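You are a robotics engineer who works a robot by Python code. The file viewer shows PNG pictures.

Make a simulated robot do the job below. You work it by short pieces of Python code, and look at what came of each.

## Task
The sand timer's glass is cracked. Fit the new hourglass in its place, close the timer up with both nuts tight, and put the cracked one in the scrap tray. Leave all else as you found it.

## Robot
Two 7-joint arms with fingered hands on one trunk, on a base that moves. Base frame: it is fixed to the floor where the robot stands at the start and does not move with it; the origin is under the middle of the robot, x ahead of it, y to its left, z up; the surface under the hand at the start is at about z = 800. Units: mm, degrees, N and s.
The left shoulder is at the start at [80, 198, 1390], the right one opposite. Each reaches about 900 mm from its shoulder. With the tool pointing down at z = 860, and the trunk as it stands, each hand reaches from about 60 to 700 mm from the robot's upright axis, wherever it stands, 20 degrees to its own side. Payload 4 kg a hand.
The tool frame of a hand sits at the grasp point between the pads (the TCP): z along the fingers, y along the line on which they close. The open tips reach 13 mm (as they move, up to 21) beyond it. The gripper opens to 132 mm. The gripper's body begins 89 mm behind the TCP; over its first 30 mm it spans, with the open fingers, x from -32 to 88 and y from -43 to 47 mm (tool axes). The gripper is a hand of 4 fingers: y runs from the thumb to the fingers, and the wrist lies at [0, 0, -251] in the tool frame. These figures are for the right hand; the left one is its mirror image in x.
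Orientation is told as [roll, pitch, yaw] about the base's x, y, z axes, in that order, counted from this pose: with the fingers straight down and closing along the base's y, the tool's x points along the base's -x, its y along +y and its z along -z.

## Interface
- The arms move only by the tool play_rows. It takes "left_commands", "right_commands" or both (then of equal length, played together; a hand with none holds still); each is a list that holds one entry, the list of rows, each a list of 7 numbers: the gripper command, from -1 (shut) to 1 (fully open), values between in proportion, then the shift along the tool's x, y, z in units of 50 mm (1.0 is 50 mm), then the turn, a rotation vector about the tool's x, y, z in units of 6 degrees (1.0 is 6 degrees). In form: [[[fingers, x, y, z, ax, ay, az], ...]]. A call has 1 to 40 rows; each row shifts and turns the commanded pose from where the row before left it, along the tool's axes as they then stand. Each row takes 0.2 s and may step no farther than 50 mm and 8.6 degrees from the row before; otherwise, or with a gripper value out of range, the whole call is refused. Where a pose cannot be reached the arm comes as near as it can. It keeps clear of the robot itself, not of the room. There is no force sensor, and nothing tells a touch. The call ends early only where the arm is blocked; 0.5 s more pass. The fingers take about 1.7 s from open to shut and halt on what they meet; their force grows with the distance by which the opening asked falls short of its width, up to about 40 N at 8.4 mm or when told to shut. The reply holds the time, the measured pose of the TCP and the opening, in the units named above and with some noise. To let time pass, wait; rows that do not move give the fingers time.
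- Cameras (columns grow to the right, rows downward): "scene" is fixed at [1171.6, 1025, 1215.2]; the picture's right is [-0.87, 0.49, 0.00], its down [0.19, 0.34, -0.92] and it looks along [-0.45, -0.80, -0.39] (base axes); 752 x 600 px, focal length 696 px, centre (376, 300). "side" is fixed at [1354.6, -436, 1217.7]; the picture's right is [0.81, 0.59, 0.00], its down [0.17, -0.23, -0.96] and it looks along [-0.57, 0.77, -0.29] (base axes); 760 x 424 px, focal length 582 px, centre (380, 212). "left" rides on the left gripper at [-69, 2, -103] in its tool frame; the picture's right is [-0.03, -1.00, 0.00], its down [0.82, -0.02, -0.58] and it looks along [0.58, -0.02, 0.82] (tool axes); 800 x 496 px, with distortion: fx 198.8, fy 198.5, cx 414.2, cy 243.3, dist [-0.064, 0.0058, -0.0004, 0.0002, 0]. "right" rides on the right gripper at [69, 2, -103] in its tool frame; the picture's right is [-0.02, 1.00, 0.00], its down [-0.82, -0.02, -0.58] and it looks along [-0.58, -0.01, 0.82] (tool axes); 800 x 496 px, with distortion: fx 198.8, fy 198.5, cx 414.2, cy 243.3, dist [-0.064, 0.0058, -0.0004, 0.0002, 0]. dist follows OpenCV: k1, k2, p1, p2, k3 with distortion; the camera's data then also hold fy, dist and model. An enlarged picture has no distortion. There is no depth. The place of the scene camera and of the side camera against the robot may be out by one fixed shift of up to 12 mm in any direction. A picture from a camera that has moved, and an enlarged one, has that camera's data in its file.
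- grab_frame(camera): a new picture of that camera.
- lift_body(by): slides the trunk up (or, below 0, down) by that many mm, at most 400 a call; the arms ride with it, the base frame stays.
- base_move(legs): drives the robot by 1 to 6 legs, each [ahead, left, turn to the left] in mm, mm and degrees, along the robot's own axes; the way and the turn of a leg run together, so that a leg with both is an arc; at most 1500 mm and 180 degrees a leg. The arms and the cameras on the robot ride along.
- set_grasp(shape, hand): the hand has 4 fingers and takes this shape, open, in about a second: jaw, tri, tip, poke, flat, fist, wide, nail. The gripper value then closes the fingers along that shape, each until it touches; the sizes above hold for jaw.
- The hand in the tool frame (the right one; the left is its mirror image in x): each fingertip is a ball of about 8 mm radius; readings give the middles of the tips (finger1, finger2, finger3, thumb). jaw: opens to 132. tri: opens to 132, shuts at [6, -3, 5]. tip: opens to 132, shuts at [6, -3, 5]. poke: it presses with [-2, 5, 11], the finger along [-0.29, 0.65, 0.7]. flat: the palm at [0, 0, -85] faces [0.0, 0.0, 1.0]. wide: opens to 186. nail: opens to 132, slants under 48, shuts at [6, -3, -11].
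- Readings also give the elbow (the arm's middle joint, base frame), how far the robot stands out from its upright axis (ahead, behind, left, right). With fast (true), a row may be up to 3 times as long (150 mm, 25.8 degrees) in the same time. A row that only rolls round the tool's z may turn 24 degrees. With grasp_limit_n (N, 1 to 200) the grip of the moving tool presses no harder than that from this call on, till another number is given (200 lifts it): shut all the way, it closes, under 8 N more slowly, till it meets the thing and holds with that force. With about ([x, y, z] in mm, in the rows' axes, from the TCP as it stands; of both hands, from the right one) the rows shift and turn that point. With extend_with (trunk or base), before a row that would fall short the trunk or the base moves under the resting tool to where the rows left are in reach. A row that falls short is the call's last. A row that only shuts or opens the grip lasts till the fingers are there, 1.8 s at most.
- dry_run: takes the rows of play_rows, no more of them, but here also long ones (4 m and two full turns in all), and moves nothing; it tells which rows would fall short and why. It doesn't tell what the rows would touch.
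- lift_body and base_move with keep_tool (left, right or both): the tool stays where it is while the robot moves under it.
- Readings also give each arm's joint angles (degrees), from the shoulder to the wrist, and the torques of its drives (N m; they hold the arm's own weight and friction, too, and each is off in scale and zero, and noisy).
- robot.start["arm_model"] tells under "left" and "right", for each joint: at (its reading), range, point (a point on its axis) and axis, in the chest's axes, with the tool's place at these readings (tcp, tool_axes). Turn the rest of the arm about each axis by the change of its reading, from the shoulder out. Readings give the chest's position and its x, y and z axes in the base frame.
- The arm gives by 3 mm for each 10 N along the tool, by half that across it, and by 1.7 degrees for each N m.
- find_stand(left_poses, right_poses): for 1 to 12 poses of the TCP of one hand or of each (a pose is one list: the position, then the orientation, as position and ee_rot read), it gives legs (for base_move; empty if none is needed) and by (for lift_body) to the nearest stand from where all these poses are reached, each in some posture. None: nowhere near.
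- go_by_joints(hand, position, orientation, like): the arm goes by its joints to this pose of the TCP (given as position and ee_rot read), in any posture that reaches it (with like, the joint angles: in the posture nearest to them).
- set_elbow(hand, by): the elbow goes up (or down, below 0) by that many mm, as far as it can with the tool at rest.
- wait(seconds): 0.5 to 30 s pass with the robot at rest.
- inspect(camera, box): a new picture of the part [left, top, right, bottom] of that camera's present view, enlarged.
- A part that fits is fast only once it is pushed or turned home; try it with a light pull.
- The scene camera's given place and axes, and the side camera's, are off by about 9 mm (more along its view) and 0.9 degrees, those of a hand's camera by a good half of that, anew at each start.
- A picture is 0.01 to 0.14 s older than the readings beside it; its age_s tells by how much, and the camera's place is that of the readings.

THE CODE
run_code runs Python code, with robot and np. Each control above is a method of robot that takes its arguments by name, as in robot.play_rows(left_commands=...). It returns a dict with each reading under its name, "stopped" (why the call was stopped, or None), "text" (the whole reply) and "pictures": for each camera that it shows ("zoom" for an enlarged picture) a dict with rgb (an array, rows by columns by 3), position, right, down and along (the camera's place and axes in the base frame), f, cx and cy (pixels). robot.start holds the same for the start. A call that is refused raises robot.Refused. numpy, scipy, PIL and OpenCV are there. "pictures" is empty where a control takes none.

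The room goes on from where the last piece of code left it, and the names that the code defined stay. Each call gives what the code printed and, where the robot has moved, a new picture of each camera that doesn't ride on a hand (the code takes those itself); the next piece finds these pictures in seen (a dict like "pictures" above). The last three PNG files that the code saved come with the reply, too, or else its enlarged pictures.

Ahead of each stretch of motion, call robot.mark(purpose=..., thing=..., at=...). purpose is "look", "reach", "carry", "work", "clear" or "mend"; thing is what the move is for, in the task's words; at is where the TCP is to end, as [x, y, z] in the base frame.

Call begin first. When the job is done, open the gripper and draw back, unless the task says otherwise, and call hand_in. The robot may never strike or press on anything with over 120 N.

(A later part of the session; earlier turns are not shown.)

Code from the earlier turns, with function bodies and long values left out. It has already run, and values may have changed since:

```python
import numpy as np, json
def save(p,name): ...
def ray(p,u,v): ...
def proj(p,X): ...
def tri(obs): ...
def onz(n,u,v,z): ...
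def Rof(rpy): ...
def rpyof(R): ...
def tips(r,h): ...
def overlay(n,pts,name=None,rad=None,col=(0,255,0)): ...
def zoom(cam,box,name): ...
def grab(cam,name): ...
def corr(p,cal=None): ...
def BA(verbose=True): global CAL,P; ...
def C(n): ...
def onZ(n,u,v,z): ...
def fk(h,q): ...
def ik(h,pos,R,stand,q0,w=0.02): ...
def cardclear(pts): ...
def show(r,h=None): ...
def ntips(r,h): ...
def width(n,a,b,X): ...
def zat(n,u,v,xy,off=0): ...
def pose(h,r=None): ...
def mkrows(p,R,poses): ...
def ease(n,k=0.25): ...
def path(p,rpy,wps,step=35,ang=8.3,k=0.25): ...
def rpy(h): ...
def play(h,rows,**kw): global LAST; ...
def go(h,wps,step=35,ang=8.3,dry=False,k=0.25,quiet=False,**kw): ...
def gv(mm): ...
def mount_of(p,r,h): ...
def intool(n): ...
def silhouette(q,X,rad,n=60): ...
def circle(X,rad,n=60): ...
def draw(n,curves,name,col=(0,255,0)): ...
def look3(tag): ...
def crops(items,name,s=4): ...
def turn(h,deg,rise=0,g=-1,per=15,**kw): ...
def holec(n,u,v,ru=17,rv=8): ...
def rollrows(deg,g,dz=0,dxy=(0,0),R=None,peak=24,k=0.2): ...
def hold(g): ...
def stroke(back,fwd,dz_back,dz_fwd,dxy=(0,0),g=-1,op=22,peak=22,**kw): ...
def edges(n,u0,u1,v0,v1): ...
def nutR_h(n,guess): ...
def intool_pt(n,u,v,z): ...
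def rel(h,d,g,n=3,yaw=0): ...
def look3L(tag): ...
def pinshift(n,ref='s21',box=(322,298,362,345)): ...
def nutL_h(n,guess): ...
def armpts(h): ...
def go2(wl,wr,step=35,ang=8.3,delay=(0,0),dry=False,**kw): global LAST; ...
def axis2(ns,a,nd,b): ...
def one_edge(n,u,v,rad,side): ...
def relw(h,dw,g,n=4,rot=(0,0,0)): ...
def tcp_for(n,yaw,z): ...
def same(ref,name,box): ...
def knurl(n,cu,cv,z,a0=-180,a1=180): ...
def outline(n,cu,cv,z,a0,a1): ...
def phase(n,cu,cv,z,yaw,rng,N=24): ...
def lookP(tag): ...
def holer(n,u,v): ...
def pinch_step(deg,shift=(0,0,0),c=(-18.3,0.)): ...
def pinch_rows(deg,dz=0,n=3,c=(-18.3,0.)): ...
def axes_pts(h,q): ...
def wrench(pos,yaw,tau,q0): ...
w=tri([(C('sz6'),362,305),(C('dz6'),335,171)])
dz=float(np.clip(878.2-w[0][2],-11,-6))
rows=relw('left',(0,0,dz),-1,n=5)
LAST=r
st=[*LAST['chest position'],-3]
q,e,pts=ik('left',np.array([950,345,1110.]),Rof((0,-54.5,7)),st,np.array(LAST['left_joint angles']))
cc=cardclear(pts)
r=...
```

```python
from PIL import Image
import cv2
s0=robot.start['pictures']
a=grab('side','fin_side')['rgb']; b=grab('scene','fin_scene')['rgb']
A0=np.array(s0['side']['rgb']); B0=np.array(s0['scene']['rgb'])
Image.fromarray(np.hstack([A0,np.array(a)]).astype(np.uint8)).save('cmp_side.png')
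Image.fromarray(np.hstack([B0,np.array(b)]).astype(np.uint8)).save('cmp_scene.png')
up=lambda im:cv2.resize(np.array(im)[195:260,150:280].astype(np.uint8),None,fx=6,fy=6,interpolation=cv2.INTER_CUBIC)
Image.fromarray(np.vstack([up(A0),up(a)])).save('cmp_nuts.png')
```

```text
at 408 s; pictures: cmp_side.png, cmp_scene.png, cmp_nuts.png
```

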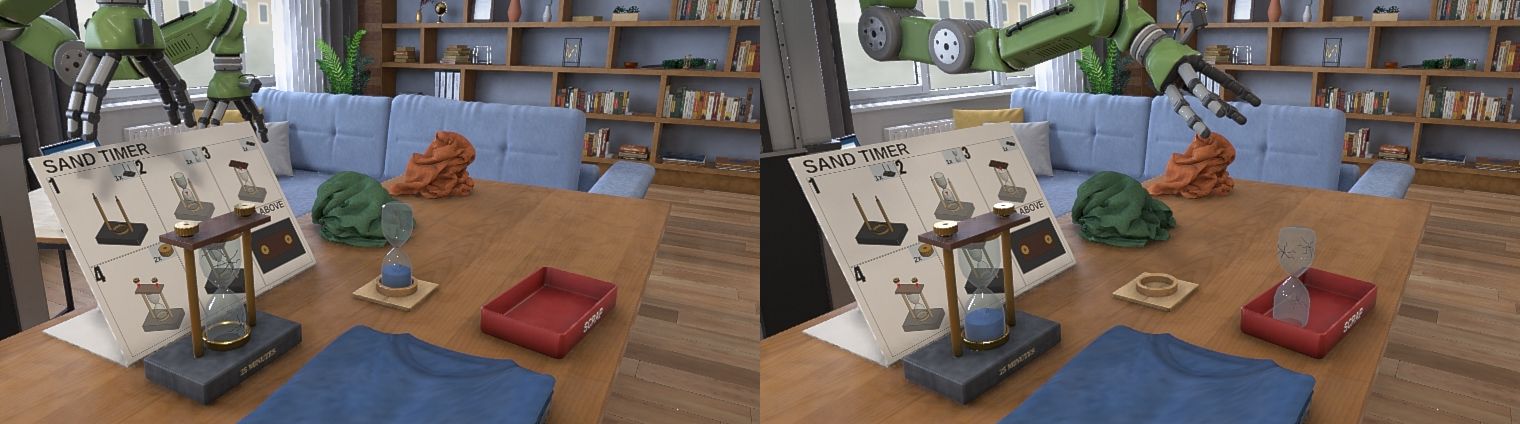

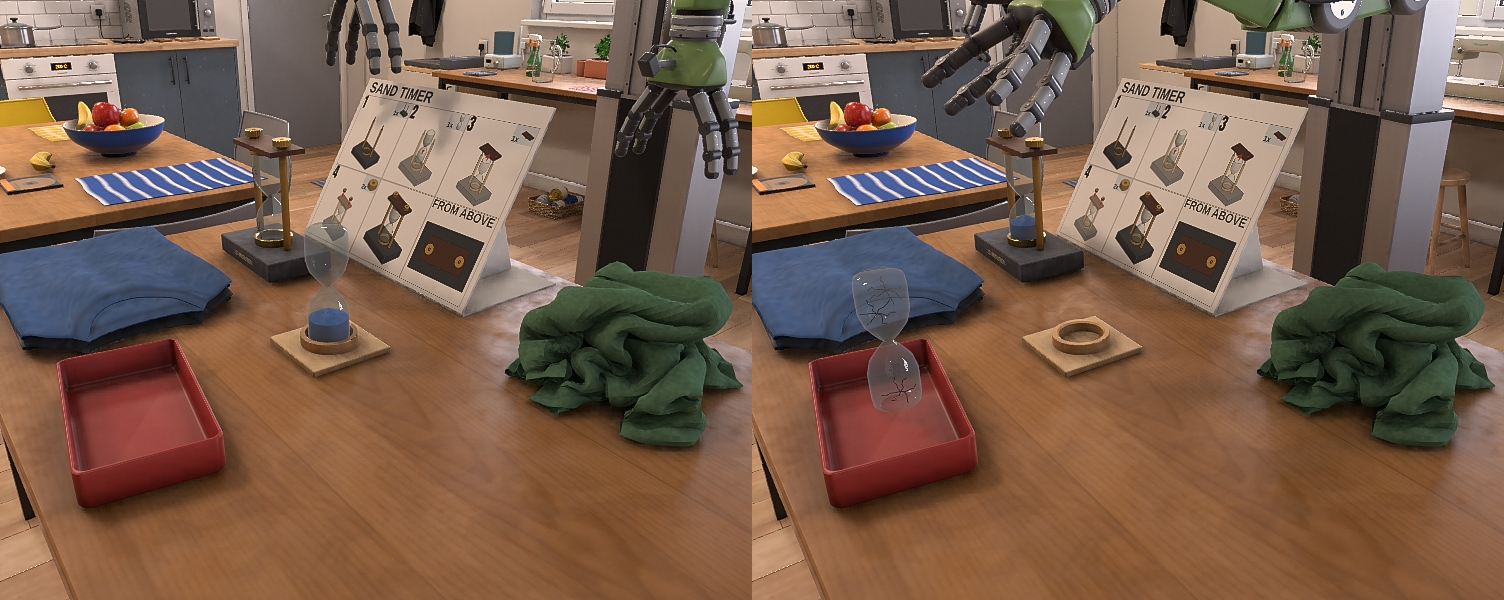

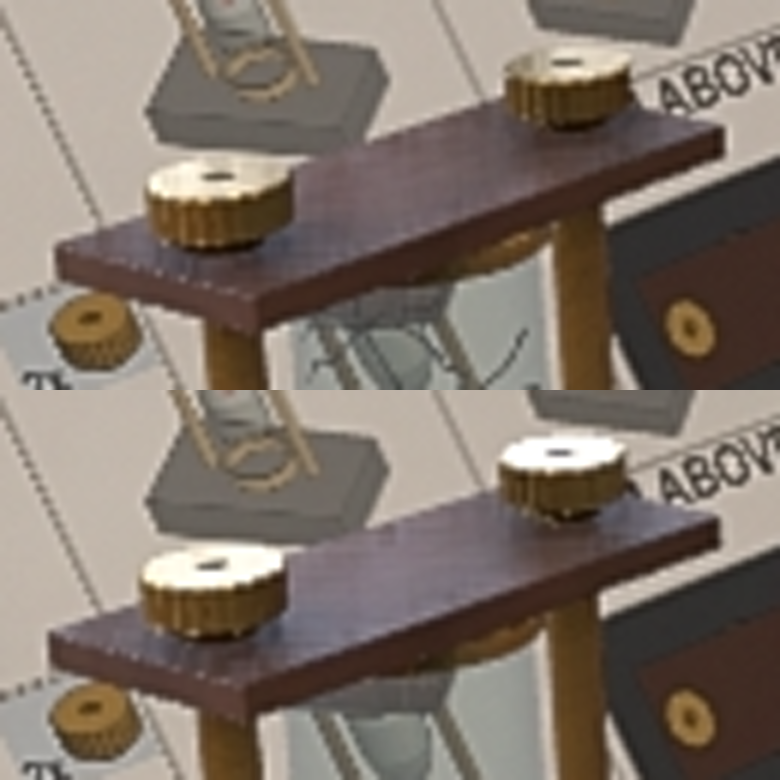

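Request:
hand_in()

```text
Handed in.
```

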